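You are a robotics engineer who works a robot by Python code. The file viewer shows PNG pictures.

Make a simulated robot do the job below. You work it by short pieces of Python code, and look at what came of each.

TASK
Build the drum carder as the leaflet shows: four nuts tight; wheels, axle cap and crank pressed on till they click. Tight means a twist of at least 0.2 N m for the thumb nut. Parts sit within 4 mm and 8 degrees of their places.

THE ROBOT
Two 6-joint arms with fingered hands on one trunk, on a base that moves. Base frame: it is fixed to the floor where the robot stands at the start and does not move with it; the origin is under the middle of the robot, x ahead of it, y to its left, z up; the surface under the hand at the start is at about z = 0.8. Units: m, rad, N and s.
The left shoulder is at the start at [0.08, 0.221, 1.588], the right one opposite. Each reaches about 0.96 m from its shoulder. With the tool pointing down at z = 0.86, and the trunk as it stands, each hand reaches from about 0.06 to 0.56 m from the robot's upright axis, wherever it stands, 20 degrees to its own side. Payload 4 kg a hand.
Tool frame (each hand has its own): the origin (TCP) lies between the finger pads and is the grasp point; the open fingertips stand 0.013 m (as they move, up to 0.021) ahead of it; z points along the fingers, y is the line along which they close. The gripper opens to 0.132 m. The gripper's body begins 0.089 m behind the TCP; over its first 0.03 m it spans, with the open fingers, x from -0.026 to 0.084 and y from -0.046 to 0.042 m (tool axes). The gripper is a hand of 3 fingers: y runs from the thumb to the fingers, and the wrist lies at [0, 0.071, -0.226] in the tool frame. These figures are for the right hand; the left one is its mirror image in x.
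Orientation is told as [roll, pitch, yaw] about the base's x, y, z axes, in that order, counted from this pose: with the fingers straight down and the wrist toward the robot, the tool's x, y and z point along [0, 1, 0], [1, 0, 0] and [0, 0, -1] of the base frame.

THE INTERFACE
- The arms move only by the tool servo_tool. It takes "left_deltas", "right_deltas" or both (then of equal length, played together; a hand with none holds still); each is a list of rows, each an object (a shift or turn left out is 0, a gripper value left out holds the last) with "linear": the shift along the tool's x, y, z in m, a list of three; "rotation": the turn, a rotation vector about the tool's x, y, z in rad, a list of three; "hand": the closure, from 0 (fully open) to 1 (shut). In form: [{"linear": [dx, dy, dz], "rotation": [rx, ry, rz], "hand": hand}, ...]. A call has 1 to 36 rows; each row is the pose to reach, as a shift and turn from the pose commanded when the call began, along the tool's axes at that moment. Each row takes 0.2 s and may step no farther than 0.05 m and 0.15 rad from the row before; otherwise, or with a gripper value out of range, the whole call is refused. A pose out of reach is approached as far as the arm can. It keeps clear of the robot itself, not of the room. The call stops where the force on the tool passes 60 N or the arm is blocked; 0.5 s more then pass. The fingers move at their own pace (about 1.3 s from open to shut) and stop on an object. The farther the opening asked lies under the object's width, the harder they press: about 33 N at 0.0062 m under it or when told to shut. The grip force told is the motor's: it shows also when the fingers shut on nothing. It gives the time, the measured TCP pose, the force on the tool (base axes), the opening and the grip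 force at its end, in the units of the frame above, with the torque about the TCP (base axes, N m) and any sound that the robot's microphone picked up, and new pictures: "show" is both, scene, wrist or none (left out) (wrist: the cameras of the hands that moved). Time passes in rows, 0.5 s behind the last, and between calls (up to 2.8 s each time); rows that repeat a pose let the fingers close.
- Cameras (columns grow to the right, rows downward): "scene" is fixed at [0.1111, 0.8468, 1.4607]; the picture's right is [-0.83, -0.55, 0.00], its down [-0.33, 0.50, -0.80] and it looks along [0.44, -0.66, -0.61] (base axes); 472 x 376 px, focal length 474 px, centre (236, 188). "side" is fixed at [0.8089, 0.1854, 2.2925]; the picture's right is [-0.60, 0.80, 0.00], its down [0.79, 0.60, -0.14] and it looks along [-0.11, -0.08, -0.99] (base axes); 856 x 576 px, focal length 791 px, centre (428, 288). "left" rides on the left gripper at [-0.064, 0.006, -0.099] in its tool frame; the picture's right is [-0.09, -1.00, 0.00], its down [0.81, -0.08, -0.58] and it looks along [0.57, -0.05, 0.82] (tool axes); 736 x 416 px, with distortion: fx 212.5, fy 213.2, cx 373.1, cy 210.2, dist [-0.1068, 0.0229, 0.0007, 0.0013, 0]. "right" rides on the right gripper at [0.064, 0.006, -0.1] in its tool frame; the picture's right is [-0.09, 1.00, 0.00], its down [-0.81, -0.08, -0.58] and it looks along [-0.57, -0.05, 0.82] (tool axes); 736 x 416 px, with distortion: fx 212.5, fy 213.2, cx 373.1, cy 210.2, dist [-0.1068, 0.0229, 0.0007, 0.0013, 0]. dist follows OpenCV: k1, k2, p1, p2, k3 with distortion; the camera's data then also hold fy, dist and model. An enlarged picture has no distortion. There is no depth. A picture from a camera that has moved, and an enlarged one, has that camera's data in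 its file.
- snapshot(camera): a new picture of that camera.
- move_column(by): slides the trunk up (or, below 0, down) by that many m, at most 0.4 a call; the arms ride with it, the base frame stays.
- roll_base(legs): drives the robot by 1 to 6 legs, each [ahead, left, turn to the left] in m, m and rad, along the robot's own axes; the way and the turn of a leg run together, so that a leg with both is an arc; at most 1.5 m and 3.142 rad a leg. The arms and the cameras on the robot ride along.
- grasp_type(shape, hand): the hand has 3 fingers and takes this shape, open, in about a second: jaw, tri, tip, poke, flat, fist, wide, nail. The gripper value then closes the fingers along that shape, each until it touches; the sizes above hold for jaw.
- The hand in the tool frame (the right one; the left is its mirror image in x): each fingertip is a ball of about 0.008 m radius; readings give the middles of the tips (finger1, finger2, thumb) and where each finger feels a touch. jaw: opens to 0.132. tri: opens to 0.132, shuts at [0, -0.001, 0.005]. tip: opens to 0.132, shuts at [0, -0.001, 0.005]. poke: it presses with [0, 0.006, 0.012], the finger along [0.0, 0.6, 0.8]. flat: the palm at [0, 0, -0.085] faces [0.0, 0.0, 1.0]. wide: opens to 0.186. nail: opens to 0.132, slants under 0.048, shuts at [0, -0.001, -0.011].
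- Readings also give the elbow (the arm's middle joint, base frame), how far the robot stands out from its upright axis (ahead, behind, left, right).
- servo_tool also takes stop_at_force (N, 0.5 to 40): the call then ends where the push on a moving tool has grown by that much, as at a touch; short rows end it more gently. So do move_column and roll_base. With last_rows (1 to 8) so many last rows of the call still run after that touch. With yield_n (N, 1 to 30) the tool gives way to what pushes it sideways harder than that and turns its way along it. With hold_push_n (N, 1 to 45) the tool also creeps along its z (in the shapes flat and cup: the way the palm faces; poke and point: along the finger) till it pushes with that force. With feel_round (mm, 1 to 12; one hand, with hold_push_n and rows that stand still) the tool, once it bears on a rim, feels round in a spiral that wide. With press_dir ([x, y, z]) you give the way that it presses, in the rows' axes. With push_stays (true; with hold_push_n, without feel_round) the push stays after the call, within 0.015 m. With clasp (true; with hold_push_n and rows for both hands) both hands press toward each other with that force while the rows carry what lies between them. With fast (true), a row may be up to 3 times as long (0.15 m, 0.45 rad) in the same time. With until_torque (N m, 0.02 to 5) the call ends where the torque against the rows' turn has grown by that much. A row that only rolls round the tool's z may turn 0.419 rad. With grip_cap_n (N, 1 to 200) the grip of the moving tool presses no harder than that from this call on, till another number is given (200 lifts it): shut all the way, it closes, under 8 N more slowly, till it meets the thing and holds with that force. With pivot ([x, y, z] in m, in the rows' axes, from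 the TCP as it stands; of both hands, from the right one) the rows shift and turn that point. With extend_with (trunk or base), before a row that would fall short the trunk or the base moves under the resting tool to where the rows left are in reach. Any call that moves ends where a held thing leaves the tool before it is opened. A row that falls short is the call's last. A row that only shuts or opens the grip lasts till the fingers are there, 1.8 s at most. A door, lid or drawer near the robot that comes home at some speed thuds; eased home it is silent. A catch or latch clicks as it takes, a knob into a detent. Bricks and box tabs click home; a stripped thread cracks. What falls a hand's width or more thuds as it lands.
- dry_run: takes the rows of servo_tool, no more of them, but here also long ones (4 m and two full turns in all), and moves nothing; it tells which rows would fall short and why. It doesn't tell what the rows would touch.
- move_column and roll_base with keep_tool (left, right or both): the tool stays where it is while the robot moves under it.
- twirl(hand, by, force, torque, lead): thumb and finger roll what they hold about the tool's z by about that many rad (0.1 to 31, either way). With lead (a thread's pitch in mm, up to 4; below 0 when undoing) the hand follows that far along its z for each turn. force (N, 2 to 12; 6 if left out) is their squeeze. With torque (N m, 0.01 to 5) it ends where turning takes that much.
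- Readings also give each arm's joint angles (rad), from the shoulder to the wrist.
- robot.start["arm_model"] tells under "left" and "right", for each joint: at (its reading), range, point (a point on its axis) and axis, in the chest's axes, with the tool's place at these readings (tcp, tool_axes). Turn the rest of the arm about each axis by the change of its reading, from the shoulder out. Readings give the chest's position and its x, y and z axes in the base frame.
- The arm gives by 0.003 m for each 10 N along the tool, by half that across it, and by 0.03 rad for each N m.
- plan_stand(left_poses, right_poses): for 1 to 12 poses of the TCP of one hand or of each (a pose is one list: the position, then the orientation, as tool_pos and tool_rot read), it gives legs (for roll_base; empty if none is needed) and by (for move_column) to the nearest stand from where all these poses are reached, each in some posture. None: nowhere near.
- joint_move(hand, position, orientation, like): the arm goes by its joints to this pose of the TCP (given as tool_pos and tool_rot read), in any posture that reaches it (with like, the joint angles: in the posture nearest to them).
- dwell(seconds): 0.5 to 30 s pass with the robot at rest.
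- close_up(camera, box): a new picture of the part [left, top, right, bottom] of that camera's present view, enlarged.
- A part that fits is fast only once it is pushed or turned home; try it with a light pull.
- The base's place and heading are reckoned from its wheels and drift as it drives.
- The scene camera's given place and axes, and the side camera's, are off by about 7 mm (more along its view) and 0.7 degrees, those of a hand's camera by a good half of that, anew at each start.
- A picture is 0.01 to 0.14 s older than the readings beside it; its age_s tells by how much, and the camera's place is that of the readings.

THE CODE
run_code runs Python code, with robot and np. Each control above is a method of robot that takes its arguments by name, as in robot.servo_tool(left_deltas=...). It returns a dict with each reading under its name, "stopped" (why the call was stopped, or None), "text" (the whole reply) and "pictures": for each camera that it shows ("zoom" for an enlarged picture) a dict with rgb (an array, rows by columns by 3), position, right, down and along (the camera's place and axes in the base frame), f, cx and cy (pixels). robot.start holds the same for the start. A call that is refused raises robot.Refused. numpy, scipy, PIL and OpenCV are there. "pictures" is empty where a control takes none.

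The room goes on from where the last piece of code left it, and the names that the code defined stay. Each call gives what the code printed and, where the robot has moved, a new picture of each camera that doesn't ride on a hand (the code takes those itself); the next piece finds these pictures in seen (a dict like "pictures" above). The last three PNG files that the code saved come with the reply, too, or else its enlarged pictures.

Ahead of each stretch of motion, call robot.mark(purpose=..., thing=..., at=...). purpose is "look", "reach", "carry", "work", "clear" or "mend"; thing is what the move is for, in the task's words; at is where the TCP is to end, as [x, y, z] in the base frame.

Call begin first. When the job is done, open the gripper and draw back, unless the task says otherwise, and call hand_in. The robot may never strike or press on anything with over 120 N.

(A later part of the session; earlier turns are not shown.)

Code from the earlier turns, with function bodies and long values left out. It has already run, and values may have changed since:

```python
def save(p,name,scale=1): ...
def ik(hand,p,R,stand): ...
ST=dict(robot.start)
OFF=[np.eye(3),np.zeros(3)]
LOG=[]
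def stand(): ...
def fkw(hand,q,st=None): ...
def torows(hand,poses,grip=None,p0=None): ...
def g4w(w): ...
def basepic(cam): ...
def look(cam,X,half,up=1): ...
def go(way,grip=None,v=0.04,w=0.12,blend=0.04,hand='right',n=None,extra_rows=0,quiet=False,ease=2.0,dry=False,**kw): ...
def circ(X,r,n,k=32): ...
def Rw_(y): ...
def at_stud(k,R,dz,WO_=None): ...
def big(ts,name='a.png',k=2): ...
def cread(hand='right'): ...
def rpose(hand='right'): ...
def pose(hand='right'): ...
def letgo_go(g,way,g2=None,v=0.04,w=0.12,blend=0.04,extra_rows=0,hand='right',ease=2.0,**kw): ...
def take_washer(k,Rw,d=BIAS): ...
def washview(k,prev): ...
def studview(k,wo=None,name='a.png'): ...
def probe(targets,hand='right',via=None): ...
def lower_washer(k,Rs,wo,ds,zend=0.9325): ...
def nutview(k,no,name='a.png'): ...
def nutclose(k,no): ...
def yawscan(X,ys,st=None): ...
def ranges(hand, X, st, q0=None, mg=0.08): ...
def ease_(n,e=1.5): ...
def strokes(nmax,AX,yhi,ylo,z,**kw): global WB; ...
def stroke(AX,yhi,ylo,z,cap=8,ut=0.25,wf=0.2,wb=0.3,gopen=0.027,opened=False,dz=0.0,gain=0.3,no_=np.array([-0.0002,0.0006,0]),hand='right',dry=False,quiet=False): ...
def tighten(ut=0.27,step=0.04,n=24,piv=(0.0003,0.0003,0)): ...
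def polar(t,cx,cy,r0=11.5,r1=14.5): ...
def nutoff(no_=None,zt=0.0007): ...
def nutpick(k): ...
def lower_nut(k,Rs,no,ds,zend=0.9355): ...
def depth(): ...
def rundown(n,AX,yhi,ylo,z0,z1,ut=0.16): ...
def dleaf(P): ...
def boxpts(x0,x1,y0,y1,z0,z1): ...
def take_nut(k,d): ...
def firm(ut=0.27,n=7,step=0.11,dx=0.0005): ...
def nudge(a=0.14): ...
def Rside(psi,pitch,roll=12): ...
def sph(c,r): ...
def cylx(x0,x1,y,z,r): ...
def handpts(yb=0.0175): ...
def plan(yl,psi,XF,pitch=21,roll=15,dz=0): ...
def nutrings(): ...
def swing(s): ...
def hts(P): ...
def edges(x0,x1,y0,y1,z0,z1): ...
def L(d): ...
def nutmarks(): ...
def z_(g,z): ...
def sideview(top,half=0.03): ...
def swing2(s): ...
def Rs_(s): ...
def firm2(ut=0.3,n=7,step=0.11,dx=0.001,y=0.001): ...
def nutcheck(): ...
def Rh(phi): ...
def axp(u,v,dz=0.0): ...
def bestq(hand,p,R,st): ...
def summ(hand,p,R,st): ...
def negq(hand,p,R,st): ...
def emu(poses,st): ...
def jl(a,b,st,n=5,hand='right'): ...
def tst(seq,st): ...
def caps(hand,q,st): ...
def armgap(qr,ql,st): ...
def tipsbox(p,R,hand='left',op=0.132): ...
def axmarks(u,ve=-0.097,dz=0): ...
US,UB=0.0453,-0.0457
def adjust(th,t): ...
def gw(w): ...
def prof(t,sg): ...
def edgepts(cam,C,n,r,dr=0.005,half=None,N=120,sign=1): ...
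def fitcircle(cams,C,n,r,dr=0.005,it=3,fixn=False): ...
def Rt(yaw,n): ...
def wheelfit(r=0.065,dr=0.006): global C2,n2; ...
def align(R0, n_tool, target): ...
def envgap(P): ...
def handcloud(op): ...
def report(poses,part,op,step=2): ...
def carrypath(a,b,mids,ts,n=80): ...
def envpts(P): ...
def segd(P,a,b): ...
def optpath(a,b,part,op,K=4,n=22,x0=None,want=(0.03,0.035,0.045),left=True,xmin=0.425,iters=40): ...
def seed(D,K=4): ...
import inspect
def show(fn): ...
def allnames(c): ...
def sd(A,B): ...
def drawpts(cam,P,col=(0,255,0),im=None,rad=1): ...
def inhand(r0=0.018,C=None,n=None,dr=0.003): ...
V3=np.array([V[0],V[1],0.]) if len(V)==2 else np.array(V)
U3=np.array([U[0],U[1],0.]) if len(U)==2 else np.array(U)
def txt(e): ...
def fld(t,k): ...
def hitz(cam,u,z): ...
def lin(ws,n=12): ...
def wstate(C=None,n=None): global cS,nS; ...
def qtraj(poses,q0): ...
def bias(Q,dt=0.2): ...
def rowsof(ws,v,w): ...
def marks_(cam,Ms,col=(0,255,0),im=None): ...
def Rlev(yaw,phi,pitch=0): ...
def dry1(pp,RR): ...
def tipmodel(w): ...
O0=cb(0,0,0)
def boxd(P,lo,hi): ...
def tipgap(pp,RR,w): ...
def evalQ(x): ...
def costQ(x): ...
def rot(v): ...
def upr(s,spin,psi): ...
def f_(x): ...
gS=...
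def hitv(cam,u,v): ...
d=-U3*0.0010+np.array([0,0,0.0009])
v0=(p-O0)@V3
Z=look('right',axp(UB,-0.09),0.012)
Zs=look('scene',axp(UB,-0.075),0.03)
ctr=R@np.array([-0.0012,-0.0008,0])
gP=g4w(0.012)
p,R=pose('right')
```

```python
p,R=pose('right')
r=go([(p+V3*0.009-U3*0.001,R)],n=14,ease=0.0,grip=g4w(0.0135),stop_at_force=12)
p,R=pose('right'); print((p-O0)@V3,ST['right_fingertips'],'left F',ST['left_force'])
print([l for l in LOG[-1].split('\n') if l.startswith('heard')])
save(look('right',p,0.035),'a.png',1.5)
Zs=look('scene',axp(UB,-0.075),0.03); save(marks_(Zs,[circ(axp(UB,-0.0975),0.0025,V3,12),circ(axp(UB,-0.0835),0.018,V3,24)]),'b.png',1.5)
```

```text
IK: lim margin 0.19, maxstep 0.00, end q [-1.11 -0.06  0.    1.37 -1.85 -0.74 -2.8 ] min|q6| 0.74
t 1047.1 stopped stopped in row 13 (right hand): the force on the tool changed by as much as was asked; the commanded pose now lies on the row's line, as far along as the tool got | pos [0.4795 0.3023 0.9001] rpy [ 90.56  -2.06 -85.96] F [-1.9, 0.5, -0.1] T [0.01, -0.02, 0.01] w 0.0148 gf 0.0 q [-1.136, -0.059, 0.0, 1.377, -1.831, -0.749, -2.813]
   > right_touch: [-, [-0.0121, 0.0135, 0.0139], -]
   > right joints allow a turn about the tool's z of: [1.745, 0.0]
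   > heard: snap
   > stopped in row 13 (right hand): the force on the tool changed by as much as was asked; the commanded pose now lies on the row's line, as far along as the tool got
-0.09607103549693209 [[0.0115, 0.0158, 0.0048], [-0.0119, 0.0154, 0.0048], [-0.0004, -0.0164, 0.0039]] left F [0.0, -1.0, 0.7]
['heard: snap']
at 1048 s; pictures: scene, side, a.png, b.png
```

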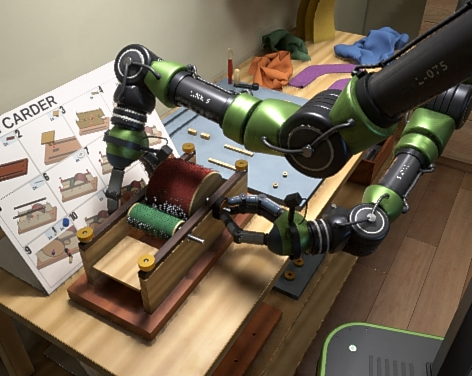

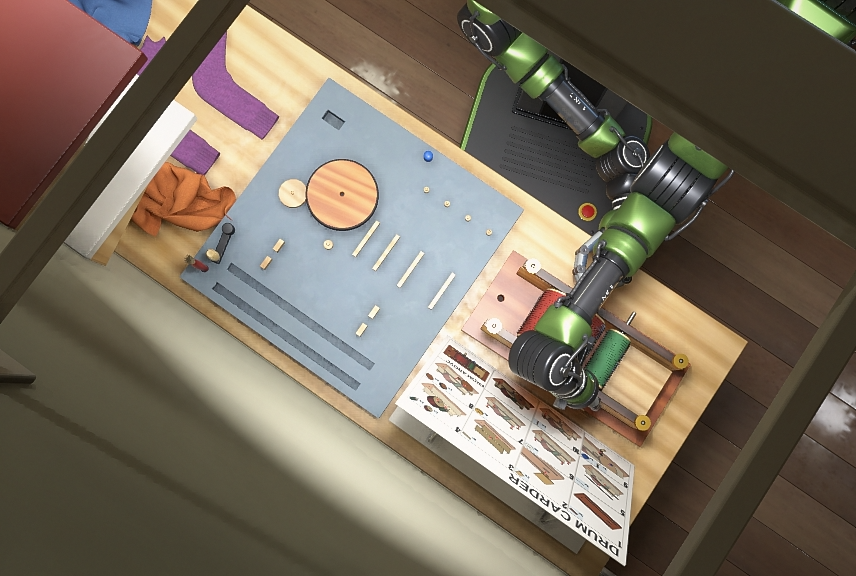

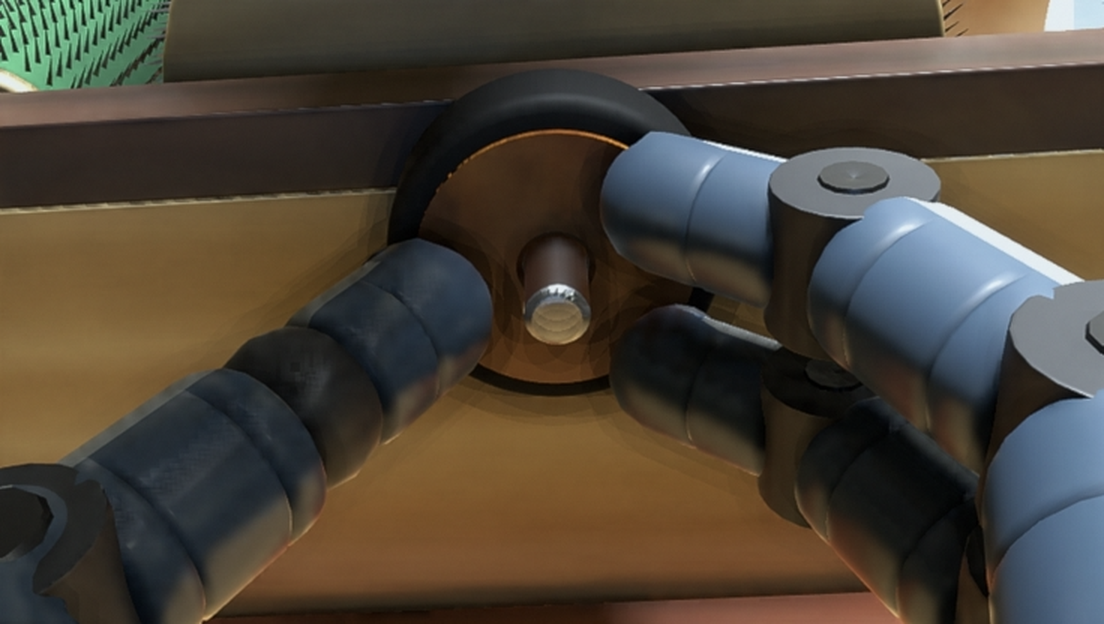

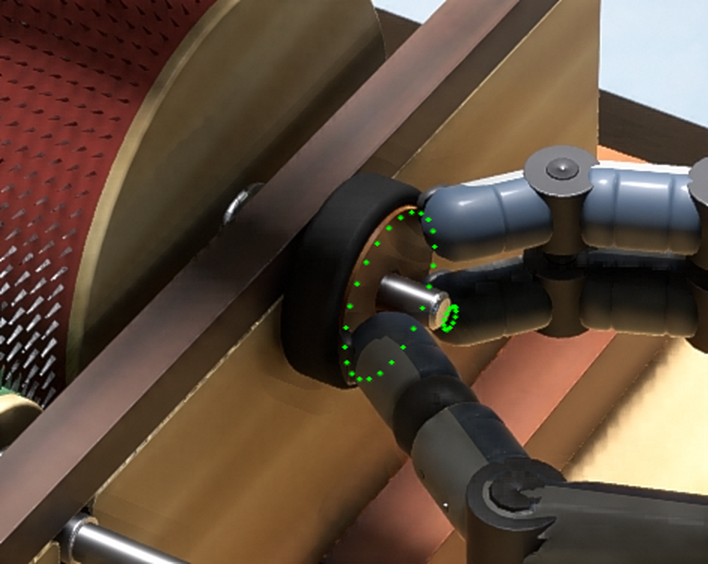

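```python
st=stand()
def sols(pp,RR,st=st,hand='right'):
    return ik(hand,pp,RR,st)
s_=sols(np.array([0.6,-0.1,0.95]),Rw_(0)); print(s_)
print([ (j['range']) for j in robot.start['arm_model']['right']['joints']] if isinstance(robot.start['arm_model']['right'],dict) and 'joints' in robot.start['arm_model']['right'] else robot.start['arm_model']['right'])
nutcheck()
```

```text
[(array([ 0.31560275,  0.22259894,  0.        ,  1.85194794,  0.07439336,
       -2.77507102,  0.10126324]), np.float64(-0.7679410194188265), np.float64(0.49237433418535825)), (array([ 0.31560275,  0.22259894,  0.        ,  1.85194794, -3.06719929,
        2.77507102, -3.04032941]), np.float64(-0.7679410194188265), np.float64(0.49237433418535825))]
{'at': [-0.01606, 0.87738, 0.0, 0.45117, 0.01152, -2.02493, 0.01728], 'range': [[-1.8675, 1.8675], [-1.15192, 2.16421], [0.0, 0.0], [0.03491, 2.56563], [-2.86234, 2.86234], [-2.00713, 2.00713], [-3.00197, 3.00197]], 'point': [[0.0735, -0.2209, 0.104], [0.0739, -0.2209, 0.0004], [0.1607, -0.2195, -0.0711], [0.3873, -0.2159, -0.2089], [0.4847, -0.2143, -0.2716], [0.7107, -0.2107, -0.3265], [0.666, -0.2107, -0.3804]], 'axis': [[0.0038, 0.0, -1.0], [0.016, -0.9999, 0.0], [0.0, 0.0, 0.0], [0.016, -0.9999, 0.0], [0.9716, 0.0156, -0.2362], [0.0133, -0.9998, -0.0111], [-0.6386, 0.0001, -0.7695]], 'slides': [False, False, False, False, False, False, False], 'tcp': [0.6412, -0.2106, -0.5525], 'tool_axes': [[0.0, 1.0, 0.0001], [1.0, 0.0, 0.0054], [0.0054, 0.0001, -1.0]]}
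at 1048 s; pictures: b.png
```

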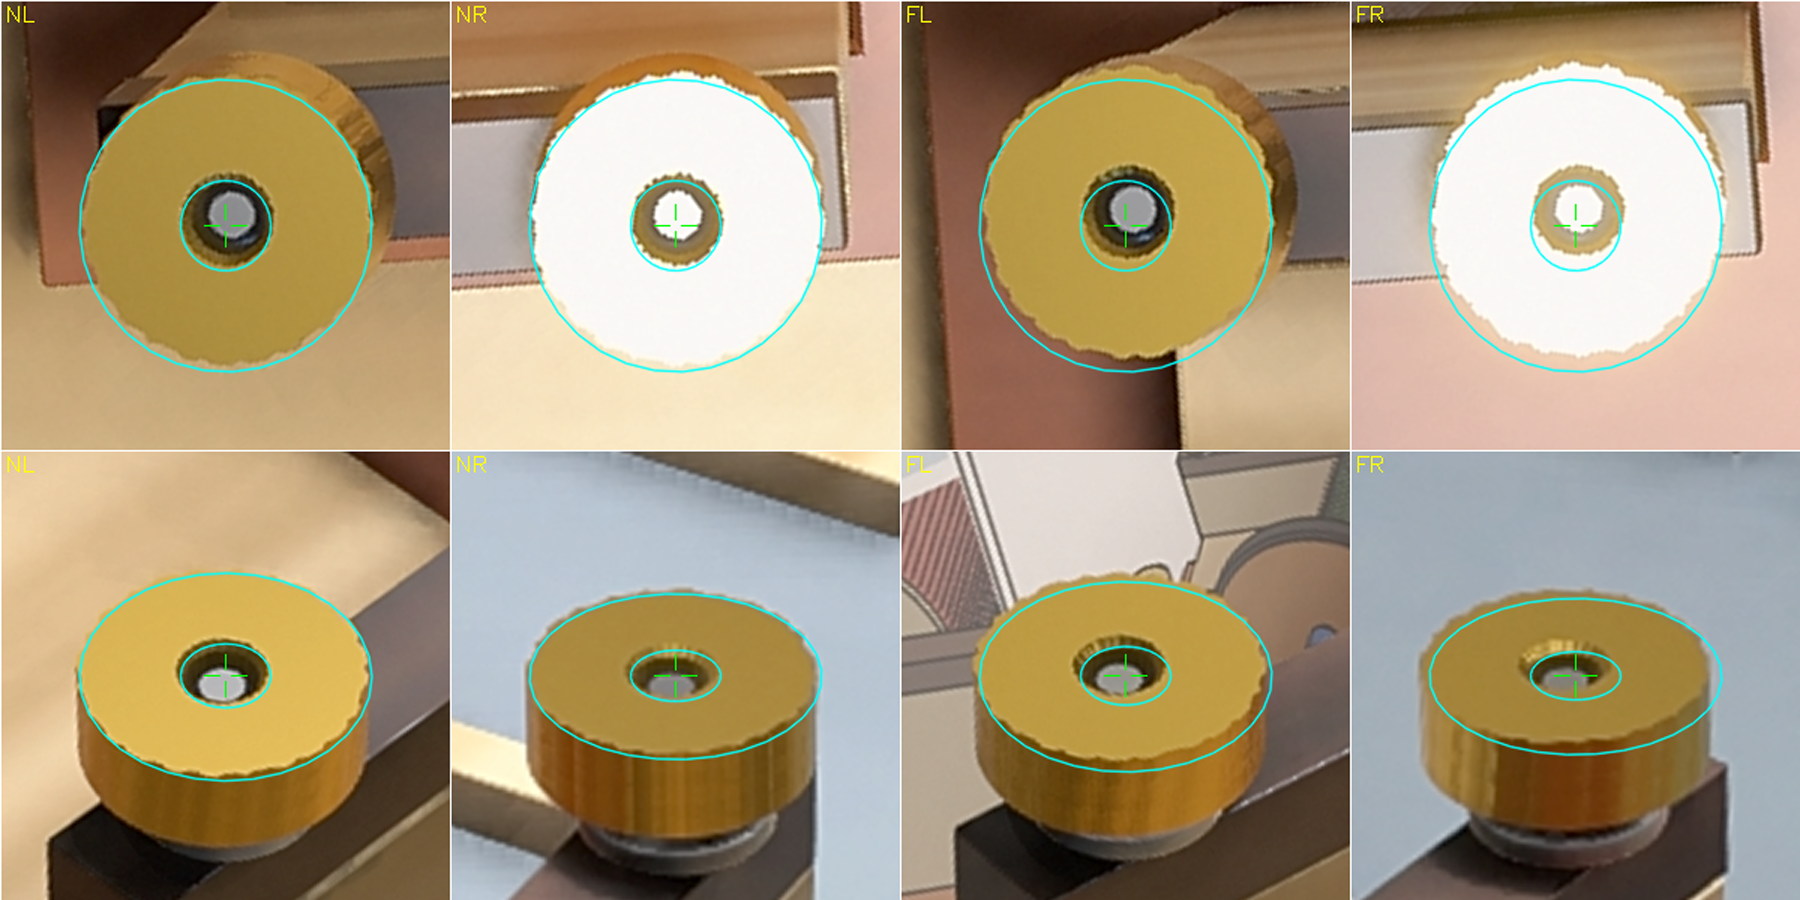

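```python
def Rpin(az,pit):
    # tool z at azimuth az, pitched down by pit; thumb below, fingers above
    a,b=np.radians(az),np.radians(pit)
    z=np.array([np.cos(a)*np.cos(b),np.sin(a)*np.cos(b),-np.sin(b)]); y=np.array([np.cos(a)*np.sin(b),np.sin(a)*np.sin(b),np.cos(b)])
    return np.stack([np.cross(y,z),y,z],1)
print(np.abs(Rpin(30,90)-Rw_(30)).max())
def showik(pp,RR,st_=None,tag=''):
    S=ik('right',pp,RR,st_ or stand())
    print(tag,[(np.round(q[[0,1,3,4,5,6]],2).tolist(),round(float(m),2),round(float(x),2)) for q,m,x in S if abs(q[4])<2.9])
for ch in (1.40,1.50):
    st_=(*stand()[:3],ch)
    for az,pit in [(0,0),(0,15),(15,15),(0,30),(15,30),(15,45),(25,45)]:
        th_=np.radians(max(0,pit-0)); P=np.array([0.5085,-0.185,0.8237])-Rpin(az,pit)[:,2]*0.123
        showik(P,Rpin(az,pit),st_,f'{ch} az{az} p{pit} {np.round(P,3)}')
    for yw in (70,90,120,150,184):
        showik(np.array([0.52,-0.12,0.955]),Rw_(yw),st_,f'{ch} vert yaw{yw}')
    for v in (-0.115,-0.078): showik(axp(US,v)+np.array([0,0,0.054]),Rw_(184.1),st_,f'{ch} axle v{v}')
    for ph in (0,30,65): showik(axp(US,-0.097),Rh(ph),st_,f'{ch} press phi{ph}')
```

```text
6.123233995736766e-17
1.4 az0 p0 [ 0.385 -0.185  0.824] [([2.75, -0.64, 1.76, 0.56, -1.8, -2.46], -0.89, 0.52), ([2.75, -0.64, 1.76, -2.58, 1.8, 0.68], -0.89, 0.52)]
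1.4 az0 p15 [ 0.39  -0.185  0.856] [([2.49, -0.8, 2.09, 0.51, -1.65, -2.19], -0.63, 0.43), ([2.49, -0.8, 2.09, -2.63, 1.65, 0.96], -0.63, 0.43)]
1.4 az15 p15 [ 0.394 -0.216  0.856] [([2.14, -0.6, 2.02, 0.54, -1.71, -2.04], -0.27, 0.45), ([2.14, -0.6, 2.02, -2.6, 1.71, 1.1], -0.27, 0.45)]
1.4 az0 p30 [ 0.402 -0.185  0.885] [([1.79, -0.9, 2.35, 0.35, -1.42, -1.48], 0.08, 0.35), ([1.79, -0.9, 2.35, -2.79, 1.42, 1.66], 0.07, 0.35)]
1.4 az15 p30 [ 0.406 -0.213  0.885] [([1.79, -0.68, 2.29, 0.35, -1.65, -1.68], 0.08, 0.37), ([1.79, -0.68, 2.29, -2.79, 1.65, 1.46], 0.07, 0.37)]
1.4 az15 p45 [ 0.424 -0.208  0.911] [([1.3, -0.65, 2.45, 0.08, -1.77, -1.18], 0.12, 0.32)]
1.4 az25 p45 [ 0.43  -0.222  0.911] [([1.35, -0.54, 2.4, 0.09, -1.85, -1.4], 0.16, 0.33)]
1.4 vert yaw70 [([0.15, -0.07, 2.22, -0.88, -2.35, -1.6], -0.34, 0.39), ([0.15, -0.07, 2.22, 2.26, 2.35, 1.54], -0.34, 0.39)]
1.4 vert yaw90 [([0.12, -0.13, 2.28, -0.84, -2.15, -1.82], -0.14, 0.37), ([0.12, -0.13, 2.28, 2.3, 2.15, 1.32], -0.14, 0.37)]
1.4 vert yaw120 [([0.13, -0.23, 2.38, -0.69, -1.83, -2.16], 0.17, 0.34), ([0.13, -0.23, 2.38, 2.45, 1.83, 0.98], 0.17, 0.34)]
1.4 vert yaw150 [([0.21, -0.32, 2.45, -0.41, -1.55, -2.59], 0.12, 0.32), ([0.21, -0.32, 2.45, 2.73, 1.55, 0.56], 0.12, 0.32)]
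1.4 vert yaw184 [([0.39, -0.36, 2.47, 0.07, -1.42, 3.05], -0.05, 0.31)]
1.4 axle v-0.115 [([-0.92, 0.45, 1.52, -0.65, -1.66, -2.1], 0.35, 0.57), ([-0.92, 0.45, 1.52, 2.49, 1.66, 1.04], 0.35, 0.57)]
1.4 axle v-0.078 [([-0.86, 0.49, 1.46, -0.63, -1.61, -2.13], 0.4, 0.59), ([-0.86, 0.49, 1.46, 2.52, 1.61, 1.01], 0.35, 0.59)]
1.4 press phi0 [([-1.17, 0.2, 1.06, -1.89, -0.8, -2.7], 0.3, 0.66), ([-1.17, 0.2, 1.06, 1.25, 0.8, 0.44], 0.7, 0.66)]
1.4 press phi30 [([-1.17, 0.3, 0.79, -2.26, -1.13, -1.96], 0.6, 0.69), ([-1.17, 0.3, 0.79, 0.88, 1.13, 1.18], 0.7, 0.69)]
Traceback (most recent call last):
  File "code345", line 18, in <module>
    for ph in (0,30,65): showik(axp(US,-0.097),Rh(ph),st_,f'{ch} press phi{ph}')
                         ~~~~~~^^^^^^^^^^^^^^^^^^^^^^^^^^^^^^^^^^^^^^^^^^^^^^^^^
  File "code345", line 9, in showik
    print(tag,[(np.round(q[[0,1,3,4,5,6]],2).tolist(),round(float(m),2),round(float(x),2)) for q,m,x in S if abs(q[4])<2.9])
                                                                                                                 ~^^^
TypeError: 'NoneType' object is not subscriptable
at 1048 s; pictures: none, as the robot has not moved
```

```python
def showik(pp,RR,st_=None,tag=''):
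    S=ik('right',pp,RR,st_ or stand())
    print(tag,[(np.round(q[[0,1,3,4,5,6]],2).tolist(),round(float(m),2)) for q,m,x in S if q is not None and q[5]<0.3])
for yb in (-0.19,-0.25):
  for az in (45,60,75,90):
    for pit in (0,15,30):
        showik(np.array([0.39,yb,0.8237]),Rpin(az,pit),None,f'y{yb} az{az} p{pit}')
print()
for st_ in [(-0.10,0.04,0.0,1.40),(-0.15,0.04,0.0,1.40),(-0.15,0.04,0.0,1.50),(-0.10,0.0,0.2,1.45)]:
    for az,pit in [(0,10),(20,10),(20,30),(20,45)]:
        P=np.array([0.5085,-0.185,0.8237])-Rpin(az,pit if pit>10 else 0)[:,2]*0.12
        showik(P,Rpin(az,pit),st_,f'{st_} az{az} p{pit}')
    for yw in (60,90,120): showik(np.array([0.51,-0.17,0.94]),Rw_(yw),st_,f'   vert yaw{yw}')
```

```text
y-0.19 az45 p0 [([1.94, -0.33, 1.6, 0.61, -1.91, -2.35], -0.07)]
y-0.19 az45 p15 [([1.85, -0.42, 1.83, 0.46, -1.81, -2.26], 0.02)]
y-0.19 az45 p30 [([1.69, -0.51, 2.03, 0.3, -1.7, -2.11], 0.17)]
y-0.19 az60 p0 [([1.76, -0.23, 1.52, 0.56, -1.97, -2.42], 0.04)]
y-0.19 az60 p15 [([1.7, -0.33, 1.76, 0.43, -1.89, -2.35], 0.12)]
y-0.19 az60 p30 [([1.57, -0.42, 1.97, 0.27, -1.78, -2.24], 0.23)]
y-0.19 az75 p0 [([1.6, -0.14, 1.43, 0.5, -2.03, -2.5], -0.02)]
y-0.19 az75 p15 [([1.55, -0.24, 1.7, 0.38, -1.95, -2.45], 0.06)]
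y-0.19 az75 p30 [([1.45, -0.34, 1.91, 0.24, -1.83, -2.37], 0.17)]
y-0.19 az90 p0 [([1.44, -0.06, 1.35, 0.42, -2.07, -2.6], -0.06)]
y-0.19 az90 p15 [([1.4, -0.16, 1.63, 0.32, -1.99, -2.56], 0.01)]
y-0.19 az90 p30 [([1.33, -0.27, 1.86, 0.2, -1.88, -2.51], 0.13)]
y-0.25 az45 p0 [([1.93, -0.18, 1.47, 0.61, -1.93, -2.34], -0.07)]
y-0.25 az45 p15 [([1.87, -0.27, 1.72, 0.46, -1.86, -2.26], -0.0)]
y-0.25 az45 p30 [([1.75, -0.35, 1.93, 0.29, -1.77, -2.15], 0.12)]
y-0.25 az60 p0 [([1.79, -0.08, 1.37, 0.54, -1.99, -2.44], 0.01)]
y-0.25 az60 p15 [([1.74, -0.17, 1.64, 0.41, -1.93, -2.38], 0.08)]
y-0.25 az60 p30 [([1.65, -0.27, 1.86, 0.26, -1.83, -2.3], 0.17)]
y-0.25 az75 p0 [([1.65, 0.02, 1.27, 0.46, -2.04, -2.56], -0.04)]
y-0.25 az75 p15 [([1.61, -0.09, 1.56, 0.35, -1.98, -2.51], 0.03)]
y-0.25 az75 p30 [([1.54, -0.19, 1.8, 0.22, -1.88, -2.46], 0.13)]
y-0.25 az90 p0 [([1.51, 0.09, 1.18, 0.36, -2.08, -2.68], -0.07)]
y-0.25 az90 p15 [([1.48, -0.02, 1.48, 0.28, -2.01, -2.65], -0.01)]
y-0.25 az90 p30 [([1.43, -0.14, 1.74, 0.17, -1.91, -2.61], 0.09)]

(-0.1, 0.04, 0.0, 1.4) az0 p10 [([0.02, -0.45, 1.79, 0.02, -0.65, -0.03], 0.71)]
(-0.1, 0.04, 0.0, 1.4) az20 p10 [([0.49, -0.32, 1.7, 0.62, -0.97, -1.09], 0.83)]
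(-0.1, 0.04, 0.0, 1.4) az20 p30 [([0.32, -0.23, 2.0, 0.22, -1.5, -0.66], 0.51)]
(-0.1, 0.04, 0.0, 1.4) az20 p45 [([0.2, -0.04, 2.0, 0.05, -1.88, -0.53], 0.12)]
   vert yaw60 [([-0.13, 0.56, 1.3, -0.69, -2.21, -1.24], -0.2)]
   vert yaw90 [([-0.15, 0.46, 1.46, -0.75, -1.94, -1.69], 0.07)]
   vert yaw120 [([-0.14, 0.37, 1.61, -0.64, -1.66, -2.11], 0.35)]
(-0.15, 0.04, 0.0, 1.4) az0 p10 [([0.02, -0.32, 1.7, 0.02, -0.69, -0.03], 0.83)]
(-0.15, 0.04, 0.0, 1.4) az20 p10 [([0.41, -0.21, 1.61, 0.58, -0.95, -0.99], 0.95)]
(-0.15, 0.04, 0.0, 1.4) az20 p30 [([0.28, -0.1, 1.88, 0.2, -1.5, -0.61], 0.51)]
(-0.15, 0.04, 0.0, 1.4) az20 p45 [([0.18, 0.08, 1.85, 0.05, -1.86, -0.51], 0.14)]
   vert yaw60 [([-0.12, 0.72, 1.02, -0.64, -2.11, -1.16], -0.1)]
   vert yaw90 [([-0.14, 0.61, 1.22, -0.73, -1.86, -1.63], 0.15)]
   vert yaw120 [([-0.13, 0.5, 1.4, -0.64, -1.59, -2.08], 0.42)]
(-0.15, 0.04, 0.0, 1.5) az0 p10 [([0.02, -0.2, 1.28, 0.03, -0.39, -0.04], 0.95)]
(-0.15, 0.04, 0.0, 1.5) az20 p10 [([0.41, -0.09, 1.17, 0.76, -0.7, -1.26], 1.07)]
(-0.15, 0.04, 0.0, 1.5) az20 p30 [([0.28, -0.09, 1.57, 0.22, -1.21, -0.68], 0.8)]
(-0.15, 0.04, 0.0, 1.5) az20 p45 [([0.18, 0.05, 1.6, 0.04, -1.58, -0.52], 0.43)]
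   vert yaw60 [([-0.12, 0.77, 0.64, -0.56, -1.83, -0.96], 0.18)]
   vert yaw90 [([-0.14, 0.61, 0.93, -0.69, -1.64, -1.44], 0.37)]
   vert yaw120 [([-0.13, 0.48, 1.15, -0.65, -1.37, -1.91], 0.64)]
(-0.1, 0.0, 0.2, 1.45) az0 p10 [([0.1, -0.49, 1.66, -0.14, -0.48, 0.2], 0.66)]
(-0.1, 0.0, 0.2, 1.45) az20 p10 [([0.7, -0.39, 1.59, 0.71, -0.84, -1.23], 0.77)]
(-0.1, 0.0, 0.2, 1.45) az20 p30 [([0.5, -0.35, 1.95, 0.22, -1.33, -0.68], 0.61)]
(-0.1, 0.0, 0.2, 1.45) az20 p45 [([0.37, -0.19, 2.0, 0.04, -1.73, -0.51], 0.28)]
   vert yaw60 [([0.03, 0.42, 1.37, -0.65, -2.18, -1.15], -0.18)]
   vert yaw90 [([-0.0, 0.33, 1.51, -0.73, -1.91, -1.6], 0.1)]
   vert yaw120 [([0.0, 0.23, 1.65, -0.66, -1.62, -2.02], 0.39)]
at 1048 s; pictures: none, as the robot has not moved
```

```python
prev=None
for j,t in enumerate(LOG):
    s=fld(t,'left_joint angles')
    if s and (prev is None or np.abs(np.array(eval(s))-prev).max()>0.15):
        prev=np.array(eval(s)); print(j,fld(t,'time_s'),fld(t,'left_tool_pos'),fld(t,'left_tool_rot'),s,fld(t,'left_elbow'),fld(t,'robot x, y, heading'),fld(t,'chest position'))
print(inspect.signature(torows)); print([ (k,np.round(v,4) if not isinstance(v,(tuple,list,dict)) else v) for k,v in OFF.items()])
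save(basepic('side'),'a.png',1.5); save(basepic('left'),'b.png',1.5)
```

```text
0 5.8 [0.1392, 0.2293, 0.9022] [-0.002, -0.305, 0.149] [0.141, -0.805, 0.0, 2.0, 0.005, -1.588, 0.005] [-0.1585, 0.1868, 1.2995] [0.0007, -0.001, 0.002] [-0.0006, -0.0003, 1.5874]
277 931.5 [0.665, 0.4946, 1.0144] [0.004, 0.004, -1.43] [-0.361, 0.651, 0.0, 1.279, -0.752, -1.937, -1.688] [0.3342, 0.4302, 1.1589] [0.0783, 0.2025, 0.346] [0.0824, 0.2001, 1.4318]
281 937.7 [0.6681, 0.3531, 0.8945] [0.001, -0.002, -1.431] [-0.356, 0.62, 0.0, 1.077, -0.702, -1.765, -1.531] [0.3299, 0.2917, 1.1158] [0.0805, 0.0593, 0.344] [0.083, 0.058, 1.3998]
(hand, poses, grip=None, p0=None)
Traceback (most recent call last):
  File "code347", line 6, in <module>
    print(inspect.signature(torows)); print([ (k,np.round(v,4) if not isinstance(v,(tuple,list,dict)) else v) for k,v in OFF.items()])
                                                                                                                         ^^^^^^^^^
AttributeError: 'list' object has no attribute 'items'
at 1048 s; pictures: none, as the robot has not moved
```

```python
print(OFF)
save(basepic('side'),'a.png',1.5); save(basepic('left'),'b.png',1.5)
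st=stand(); ql=np.array(ST['left_joint angles']); print(ql, robot.start['arm_model']['left']['range'])
print(fkw('left',np.array([0.141,-0.805,0,2.0,0.005,-1.588,0.005]),st)[0])
print(len(robot.start.get('text','')) , [k for k in robot.start])
```

```text
[array([[ 0.99991742, -0.01285154,  0.        ],
       [ 0.01285154,  0.99991742,  0.        ],
       [ 0.        ,  0.        ,  1.        ]]), array([0.00129927, 0.00075568, 0.        ])]
[-0.356  0.606  0.     1.103 -0.7   -1.772 -1.543] [[-1.8675, 1.8675], [-1.15192, 2.16421], [0.0, 0.0], [0.03491, 2.56563], [-2.86234, 2.86234], [-2.00713, 2.00713], [-3.00197, 3.00197]]
[0.13425547 0.32500868 0.71517449]
1055 ['stopped', 'text', 'time_s', 'left_tool_pos', 'left_tool_rot', 'left_force', 'left_torque', 'left_grip_width', 'left_gripper_force', 'left_shape', 'left_fingertips', 'left_joint angles', 'left_elbow', 'right_tool_pos', 'right_tool_rot', 'right_force', 'right_torque', 'right_grip_width', 'right_gripper_force', 'right_shape', 'right_fingertips', 'right_joint angles', 'right_elbow', 'trunk travel left (down, up)', 'robot x, y, heading', 'stands out', 'chest position', 'chest axes', 'pictures', 'arm_model']
at 1048 s; pictures: a.png, b.png
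```

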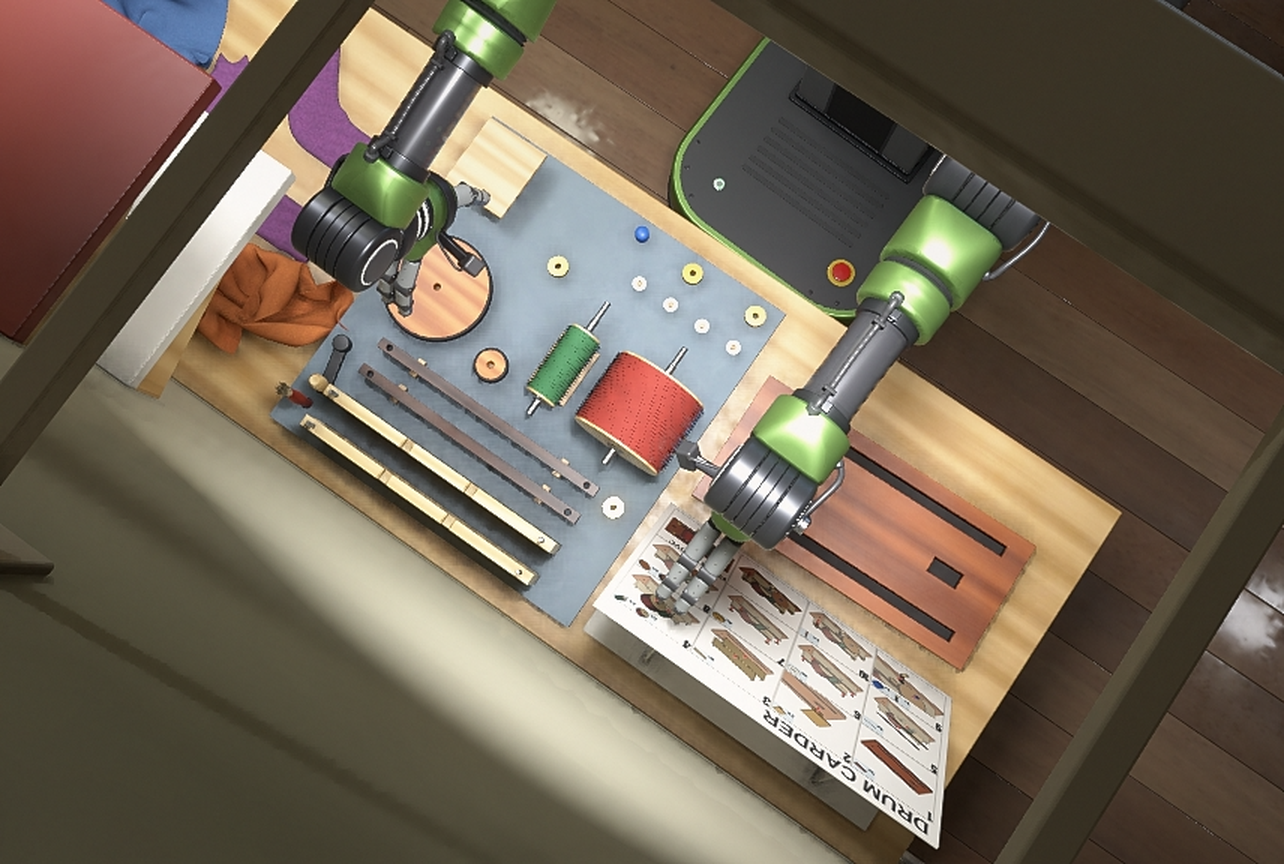

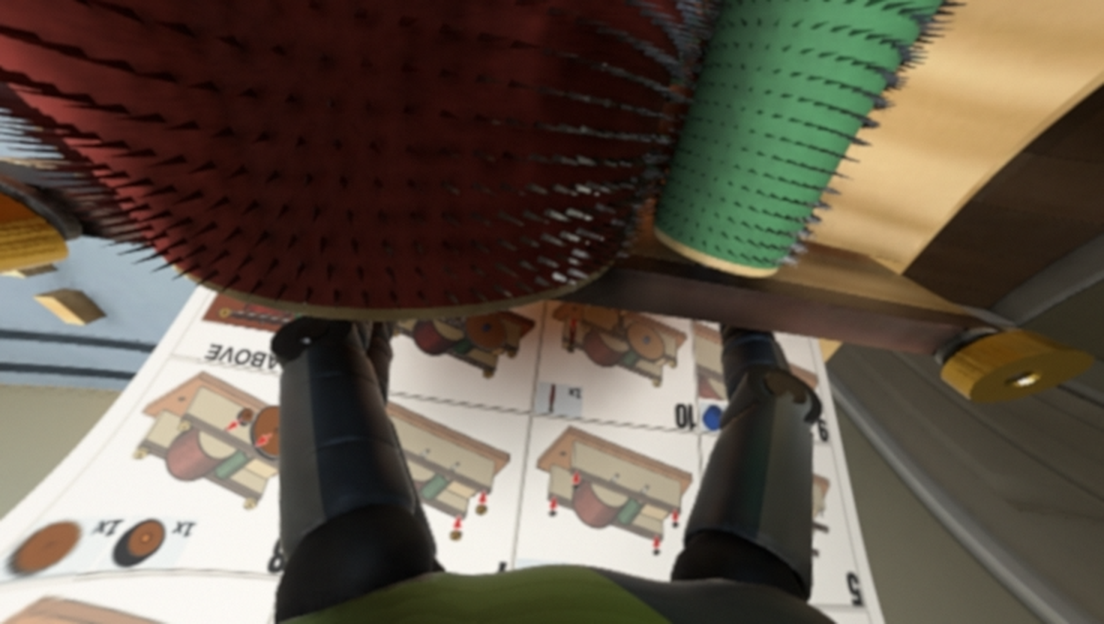

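```python
import inspect
print(pose('right'));print(pose('left'));print(stand())
s=robot.snapshot(camera='side'); im=s['pictures']['side']['rgb']
from PIL import Image
Image.fromarray(im).resize((1284,864),Image.LANCZOS).save('side.png')
s2=robot.snapshot(camera='scene'); Image.fromarray(s2['pictures']['scene']['rgb']).resize((944,752),Image.LANCZOS).save('scene.png')
print(s['text'][:1500])
```

```text
(array([0.47951714, 0.30233713, 0.90011231]), array([[-0.01229081,  0.0704715 ,  0.99743807],
       [ 0.03512802, -0.99686725,  0.07086403],
       [ 0.99930724,  0.035909  ,  0.00977678]]))
(array([0.65913228, 0.36087998, 0.89535321]), array([[ 0.98931691,  0.14577153, -0.00164525],
       [ 0.14576618, -0.98931451, -0.0030049 ],
       [-0.0020657 ,  0.00273297, -0.99999413]]))
(np.float64(0.08103052715122153), np.float64(0.0610853315109228), np.float64(0.3568518916086353), 1.3991)
taken
at 1048 s; pictures: side.png, scene.png
```

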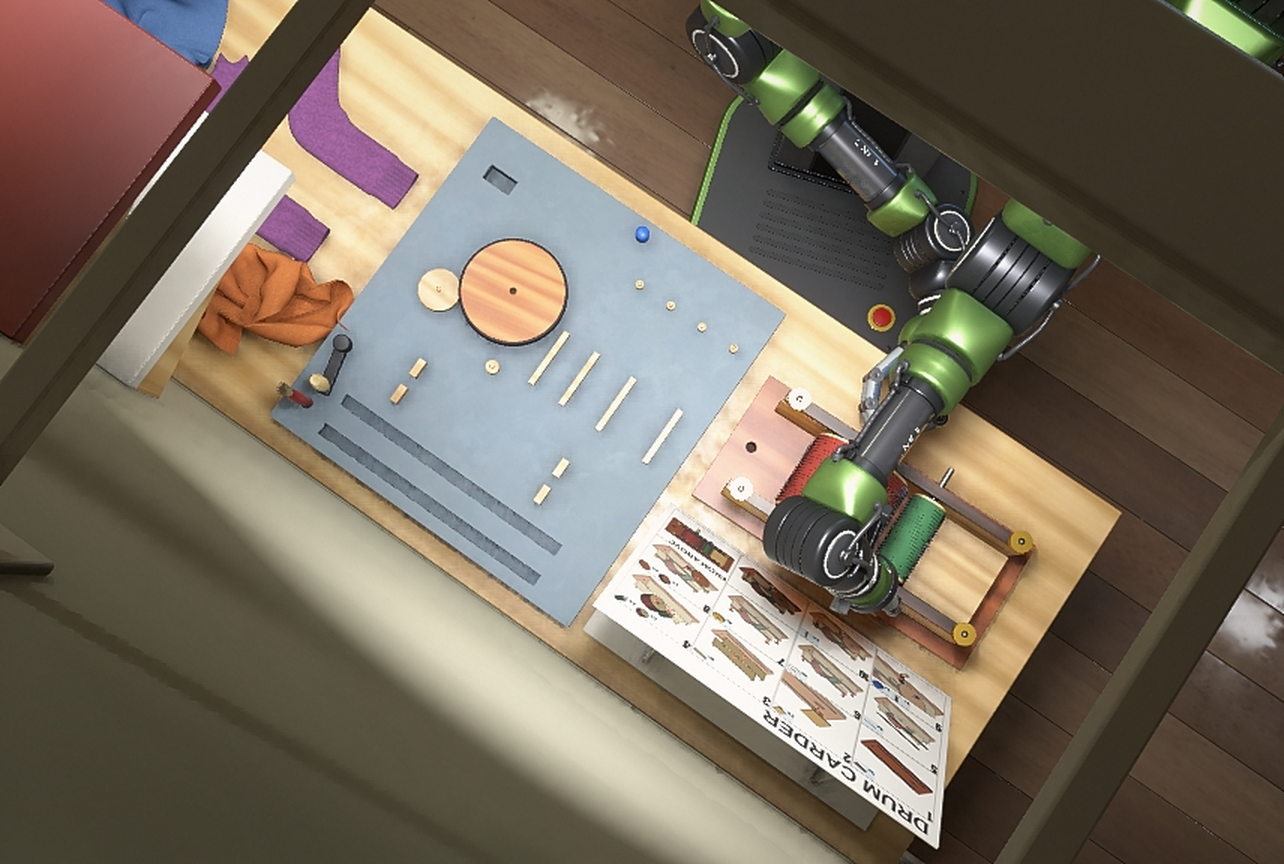

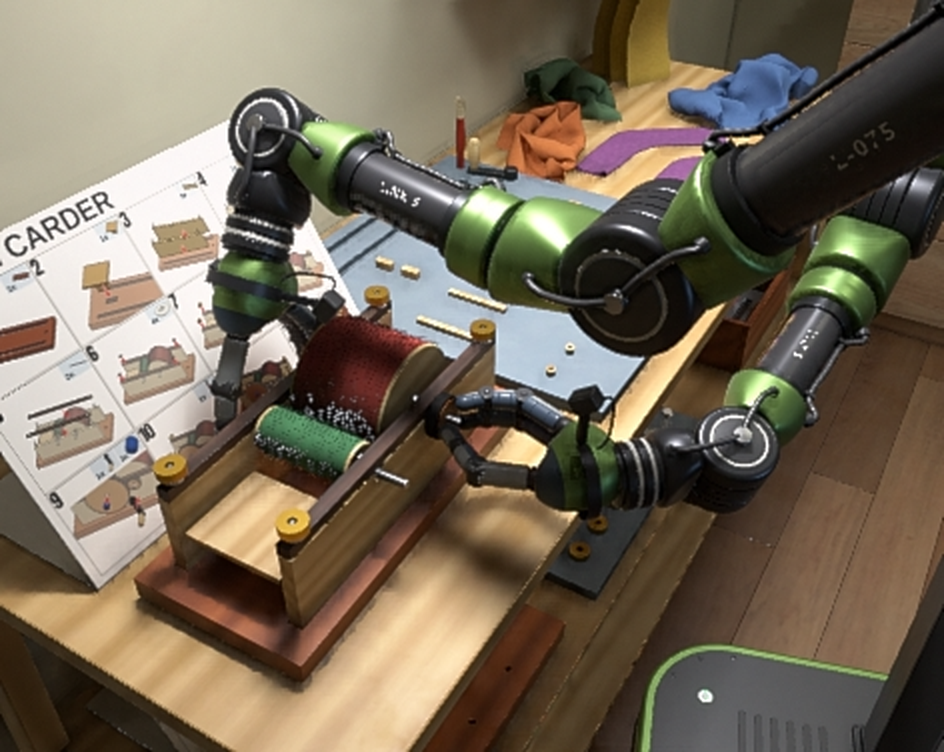

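```python
import dis
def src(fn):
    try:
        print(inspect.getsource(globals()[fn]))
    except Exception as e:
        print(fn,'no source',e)
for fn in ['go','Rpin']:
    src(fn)
print(Rpin(0,0));print(Rpin(30,45).round(3));print(Rw_(184.1).round(3));print(Rh(0).round(3))
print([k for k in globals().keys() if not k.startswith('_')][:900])
```

```text
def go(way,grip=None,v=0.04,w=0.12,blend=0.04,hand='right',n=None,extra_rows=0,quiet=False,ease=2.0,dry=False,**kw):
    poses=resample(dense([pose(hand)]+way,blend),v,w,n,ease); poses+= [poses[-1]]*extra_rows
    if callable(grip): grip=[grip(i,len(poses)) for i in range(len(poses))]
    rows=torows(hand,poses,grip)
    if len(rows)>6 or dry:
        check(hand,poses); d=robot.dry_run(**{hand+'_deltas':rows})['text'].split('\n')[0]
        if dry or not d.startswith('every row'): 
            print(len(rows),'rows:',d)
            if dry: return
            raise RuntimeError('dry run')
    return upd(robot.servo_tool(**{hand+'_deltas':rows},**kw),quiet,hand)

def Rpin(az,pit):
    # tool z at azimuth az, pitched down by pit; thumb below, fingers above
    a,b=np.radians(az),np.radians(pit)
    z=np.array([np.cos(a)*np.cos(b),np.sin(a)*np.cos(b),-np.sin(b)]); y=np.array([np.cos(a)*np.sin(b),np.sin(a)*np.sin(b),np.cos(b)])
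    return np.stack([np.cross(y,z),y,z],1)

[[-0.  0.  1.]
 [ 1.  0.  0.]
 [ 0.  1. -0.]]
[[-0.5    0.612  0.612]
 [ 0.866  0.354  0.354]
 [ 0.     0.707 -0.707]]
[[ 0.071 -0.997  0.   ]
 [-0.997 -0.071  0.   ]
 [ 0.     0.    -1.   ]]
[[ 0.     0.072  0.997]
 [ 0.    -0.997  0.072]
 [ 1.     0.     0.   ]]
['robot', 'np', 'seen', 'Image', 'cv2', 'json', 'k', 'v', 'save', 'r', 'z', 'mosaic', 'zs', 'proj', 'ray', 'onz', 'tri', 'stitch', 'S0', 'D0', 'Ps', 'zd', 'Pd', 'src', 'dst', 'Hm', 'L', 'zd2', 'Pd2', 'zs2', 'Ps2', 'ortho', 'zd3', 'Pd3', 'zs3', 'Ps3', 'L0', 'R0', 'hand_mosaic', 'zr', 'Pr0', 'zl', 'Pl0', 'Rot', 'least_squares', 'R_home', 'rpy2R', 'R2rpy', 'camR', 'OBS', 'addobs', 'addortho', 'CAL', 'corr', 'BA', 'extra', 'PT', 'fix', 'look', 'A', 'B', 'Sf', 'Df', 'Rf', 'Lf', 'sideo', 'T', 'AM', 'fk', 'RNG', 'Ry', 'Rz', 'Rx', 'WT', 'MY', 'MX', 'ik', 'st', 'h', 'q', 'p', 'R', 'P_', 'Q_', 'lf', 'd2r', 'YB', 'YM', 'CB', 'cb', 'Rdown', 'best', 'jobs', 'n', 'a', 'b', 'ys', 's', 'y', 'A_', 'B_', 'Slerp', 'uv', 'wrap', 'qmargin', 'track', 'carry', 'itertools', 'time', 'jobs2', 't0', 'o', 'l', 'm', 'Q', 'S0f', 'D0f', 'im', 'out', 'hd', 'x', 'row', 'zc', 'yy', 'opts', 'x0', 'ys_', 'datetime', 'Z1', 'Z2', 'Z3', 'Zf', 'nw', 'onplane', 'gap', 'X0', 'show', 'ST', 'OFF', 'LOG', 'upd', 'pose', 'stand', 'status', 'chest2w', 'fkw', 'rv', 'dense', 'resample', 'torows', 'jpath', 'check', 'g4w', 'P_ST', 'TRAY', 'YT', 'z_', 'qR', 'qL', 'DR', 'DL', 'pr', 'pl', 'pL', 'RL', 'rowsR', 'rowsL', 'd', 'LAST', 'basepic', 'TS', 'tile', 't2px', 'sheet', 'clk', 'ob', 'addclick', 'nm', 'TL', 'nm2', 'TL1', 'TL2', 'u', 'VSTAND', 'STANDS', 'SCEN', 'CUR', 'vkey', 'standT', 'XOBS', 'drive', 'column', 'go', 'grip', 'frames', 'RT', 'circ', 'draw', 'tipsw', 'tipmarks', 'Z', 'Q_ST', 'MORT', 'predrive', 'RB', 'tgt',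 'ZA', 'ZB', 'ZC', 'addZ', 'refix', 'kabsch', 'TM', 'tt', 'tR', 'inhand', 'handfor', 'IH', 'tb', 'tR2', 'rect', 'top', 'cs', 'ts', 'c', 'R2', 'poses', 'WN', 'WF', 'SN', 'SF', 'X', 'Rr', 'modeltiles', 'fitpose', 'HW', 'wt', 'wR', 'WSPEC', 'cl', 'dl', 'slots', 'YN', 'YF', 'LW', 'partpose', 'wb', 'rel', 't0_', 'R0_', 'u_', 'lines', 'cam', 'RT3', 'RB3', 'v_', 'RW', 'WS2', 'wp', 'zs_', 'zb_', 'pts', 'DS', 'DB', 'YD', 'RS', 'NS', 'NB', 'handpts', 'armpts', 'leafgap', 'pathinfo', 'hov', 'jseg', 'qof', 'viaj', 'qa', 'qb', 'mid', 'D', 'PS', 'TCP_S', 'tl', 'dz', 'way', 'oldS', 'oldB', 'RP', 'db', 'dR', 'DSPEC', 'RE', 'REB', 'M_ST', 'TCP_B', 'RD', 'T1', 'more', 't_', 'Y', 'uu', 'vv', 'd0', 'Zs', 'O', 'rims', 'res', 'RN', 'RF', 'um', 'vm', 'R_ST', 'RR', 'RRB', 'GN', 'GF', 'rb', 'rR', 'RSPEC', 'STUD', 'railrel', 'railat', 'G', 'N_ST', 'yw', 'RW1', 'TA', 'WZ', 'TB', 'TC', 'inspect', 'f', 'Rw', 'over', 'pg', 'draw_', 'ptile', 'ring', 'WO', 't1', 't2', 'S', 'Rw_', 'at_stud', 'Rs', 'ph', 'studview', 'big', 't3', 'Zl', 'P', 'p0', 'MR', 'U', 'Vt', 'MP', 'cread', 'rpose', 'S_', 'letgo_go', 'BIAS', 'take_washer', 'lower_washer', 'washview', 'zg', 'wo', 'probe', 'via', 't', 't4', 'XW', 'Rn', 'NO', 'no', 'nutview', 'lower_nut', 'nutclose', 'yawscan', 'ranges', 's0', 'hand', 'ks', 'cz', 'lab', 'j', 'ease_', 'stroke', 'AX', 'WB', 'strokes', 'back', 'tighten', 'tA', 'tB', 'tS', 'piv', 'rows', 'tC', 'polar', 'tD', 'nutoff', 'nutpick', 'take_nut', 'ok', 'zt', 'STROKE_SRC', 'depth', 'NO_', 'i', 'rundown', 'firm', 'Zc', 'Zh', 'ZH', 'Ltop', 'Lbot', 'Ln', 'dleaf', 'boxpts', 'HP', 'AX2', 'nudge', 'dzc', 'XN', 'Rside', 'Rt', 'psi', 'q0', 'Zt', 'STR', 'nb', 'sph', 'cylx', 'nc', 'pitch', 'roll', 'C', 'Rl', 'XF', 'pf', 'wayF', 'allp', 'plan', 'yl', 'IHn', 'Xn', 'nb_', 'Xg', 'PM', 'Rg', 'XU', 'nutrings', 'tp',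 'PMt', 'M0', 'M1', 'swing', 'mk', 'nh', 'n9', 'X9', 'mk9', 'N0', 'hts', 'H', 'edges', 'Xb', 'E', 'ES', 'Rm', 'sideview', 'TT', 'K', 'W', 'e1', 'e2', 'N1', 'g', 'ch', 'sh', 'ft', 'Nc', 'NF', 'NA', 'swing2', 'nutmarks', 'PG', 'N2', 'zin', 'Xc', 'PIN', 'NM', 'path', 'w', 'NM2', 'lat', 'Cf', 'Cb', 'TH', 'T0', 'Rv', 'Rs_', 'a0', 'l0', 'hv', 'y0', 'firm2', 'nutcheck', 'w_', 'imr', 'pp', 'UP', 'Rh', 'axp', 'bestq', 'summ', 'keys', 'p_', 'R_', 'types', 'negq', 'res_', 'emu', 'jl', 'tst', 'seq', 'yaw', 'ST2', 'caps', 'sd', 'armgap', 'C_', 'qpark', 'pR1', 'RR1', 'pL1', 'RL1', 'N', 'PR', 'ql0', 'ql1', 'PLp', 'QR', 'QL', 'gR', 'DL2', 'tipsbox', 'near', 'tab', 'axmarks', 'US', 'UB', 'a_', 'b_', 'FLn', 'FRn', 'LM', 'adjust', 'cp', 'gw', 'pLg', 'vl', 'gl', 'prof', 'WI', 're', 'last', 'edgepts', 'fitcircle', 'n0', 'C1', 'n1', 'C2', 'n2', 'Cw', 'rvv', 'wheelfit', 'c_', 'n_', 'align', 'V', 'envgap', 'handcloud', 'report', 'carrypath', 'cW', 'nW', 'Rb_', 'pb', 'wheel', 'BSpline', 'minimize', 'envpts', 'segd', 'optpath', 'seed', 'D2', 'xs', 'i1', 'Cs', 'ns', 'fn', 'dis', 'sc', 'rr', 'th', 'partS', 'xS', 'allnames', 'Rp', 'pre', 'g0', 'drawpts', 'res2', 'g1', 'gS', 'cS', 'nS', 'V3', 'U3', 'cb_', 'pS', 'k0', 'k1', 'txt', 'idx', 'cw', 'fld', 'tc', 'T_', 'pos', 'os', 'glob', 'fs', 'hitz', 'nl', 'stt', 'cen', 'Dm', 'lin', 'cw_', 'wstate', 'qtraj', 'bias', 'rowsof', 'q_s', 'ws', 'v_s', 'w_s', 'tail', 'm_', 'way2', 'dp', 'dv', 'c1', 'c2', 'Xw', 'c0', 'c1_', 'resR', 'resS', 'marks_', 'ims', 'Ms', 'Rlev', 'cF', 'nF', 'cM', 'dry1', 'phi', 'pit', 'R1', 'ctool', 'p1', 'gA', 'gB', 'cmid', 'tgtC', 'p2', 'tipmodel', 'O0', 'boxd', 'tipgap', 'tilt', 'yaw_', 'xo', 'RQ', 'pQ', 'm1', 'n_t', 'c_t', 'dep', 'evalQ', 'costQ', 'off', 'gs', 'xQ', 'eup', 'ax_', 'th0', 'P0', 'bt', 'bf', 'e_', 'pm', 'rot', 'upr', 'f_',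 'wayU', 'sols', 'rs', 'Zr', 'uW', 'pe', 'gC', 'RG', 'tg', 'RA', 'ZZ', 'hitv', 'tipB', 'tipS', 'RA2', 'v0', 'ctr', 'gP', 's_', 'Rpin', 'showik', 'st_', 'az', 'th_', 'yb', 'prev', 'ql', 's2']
at 1048 s; pictures: none, as the robot has not moved
```

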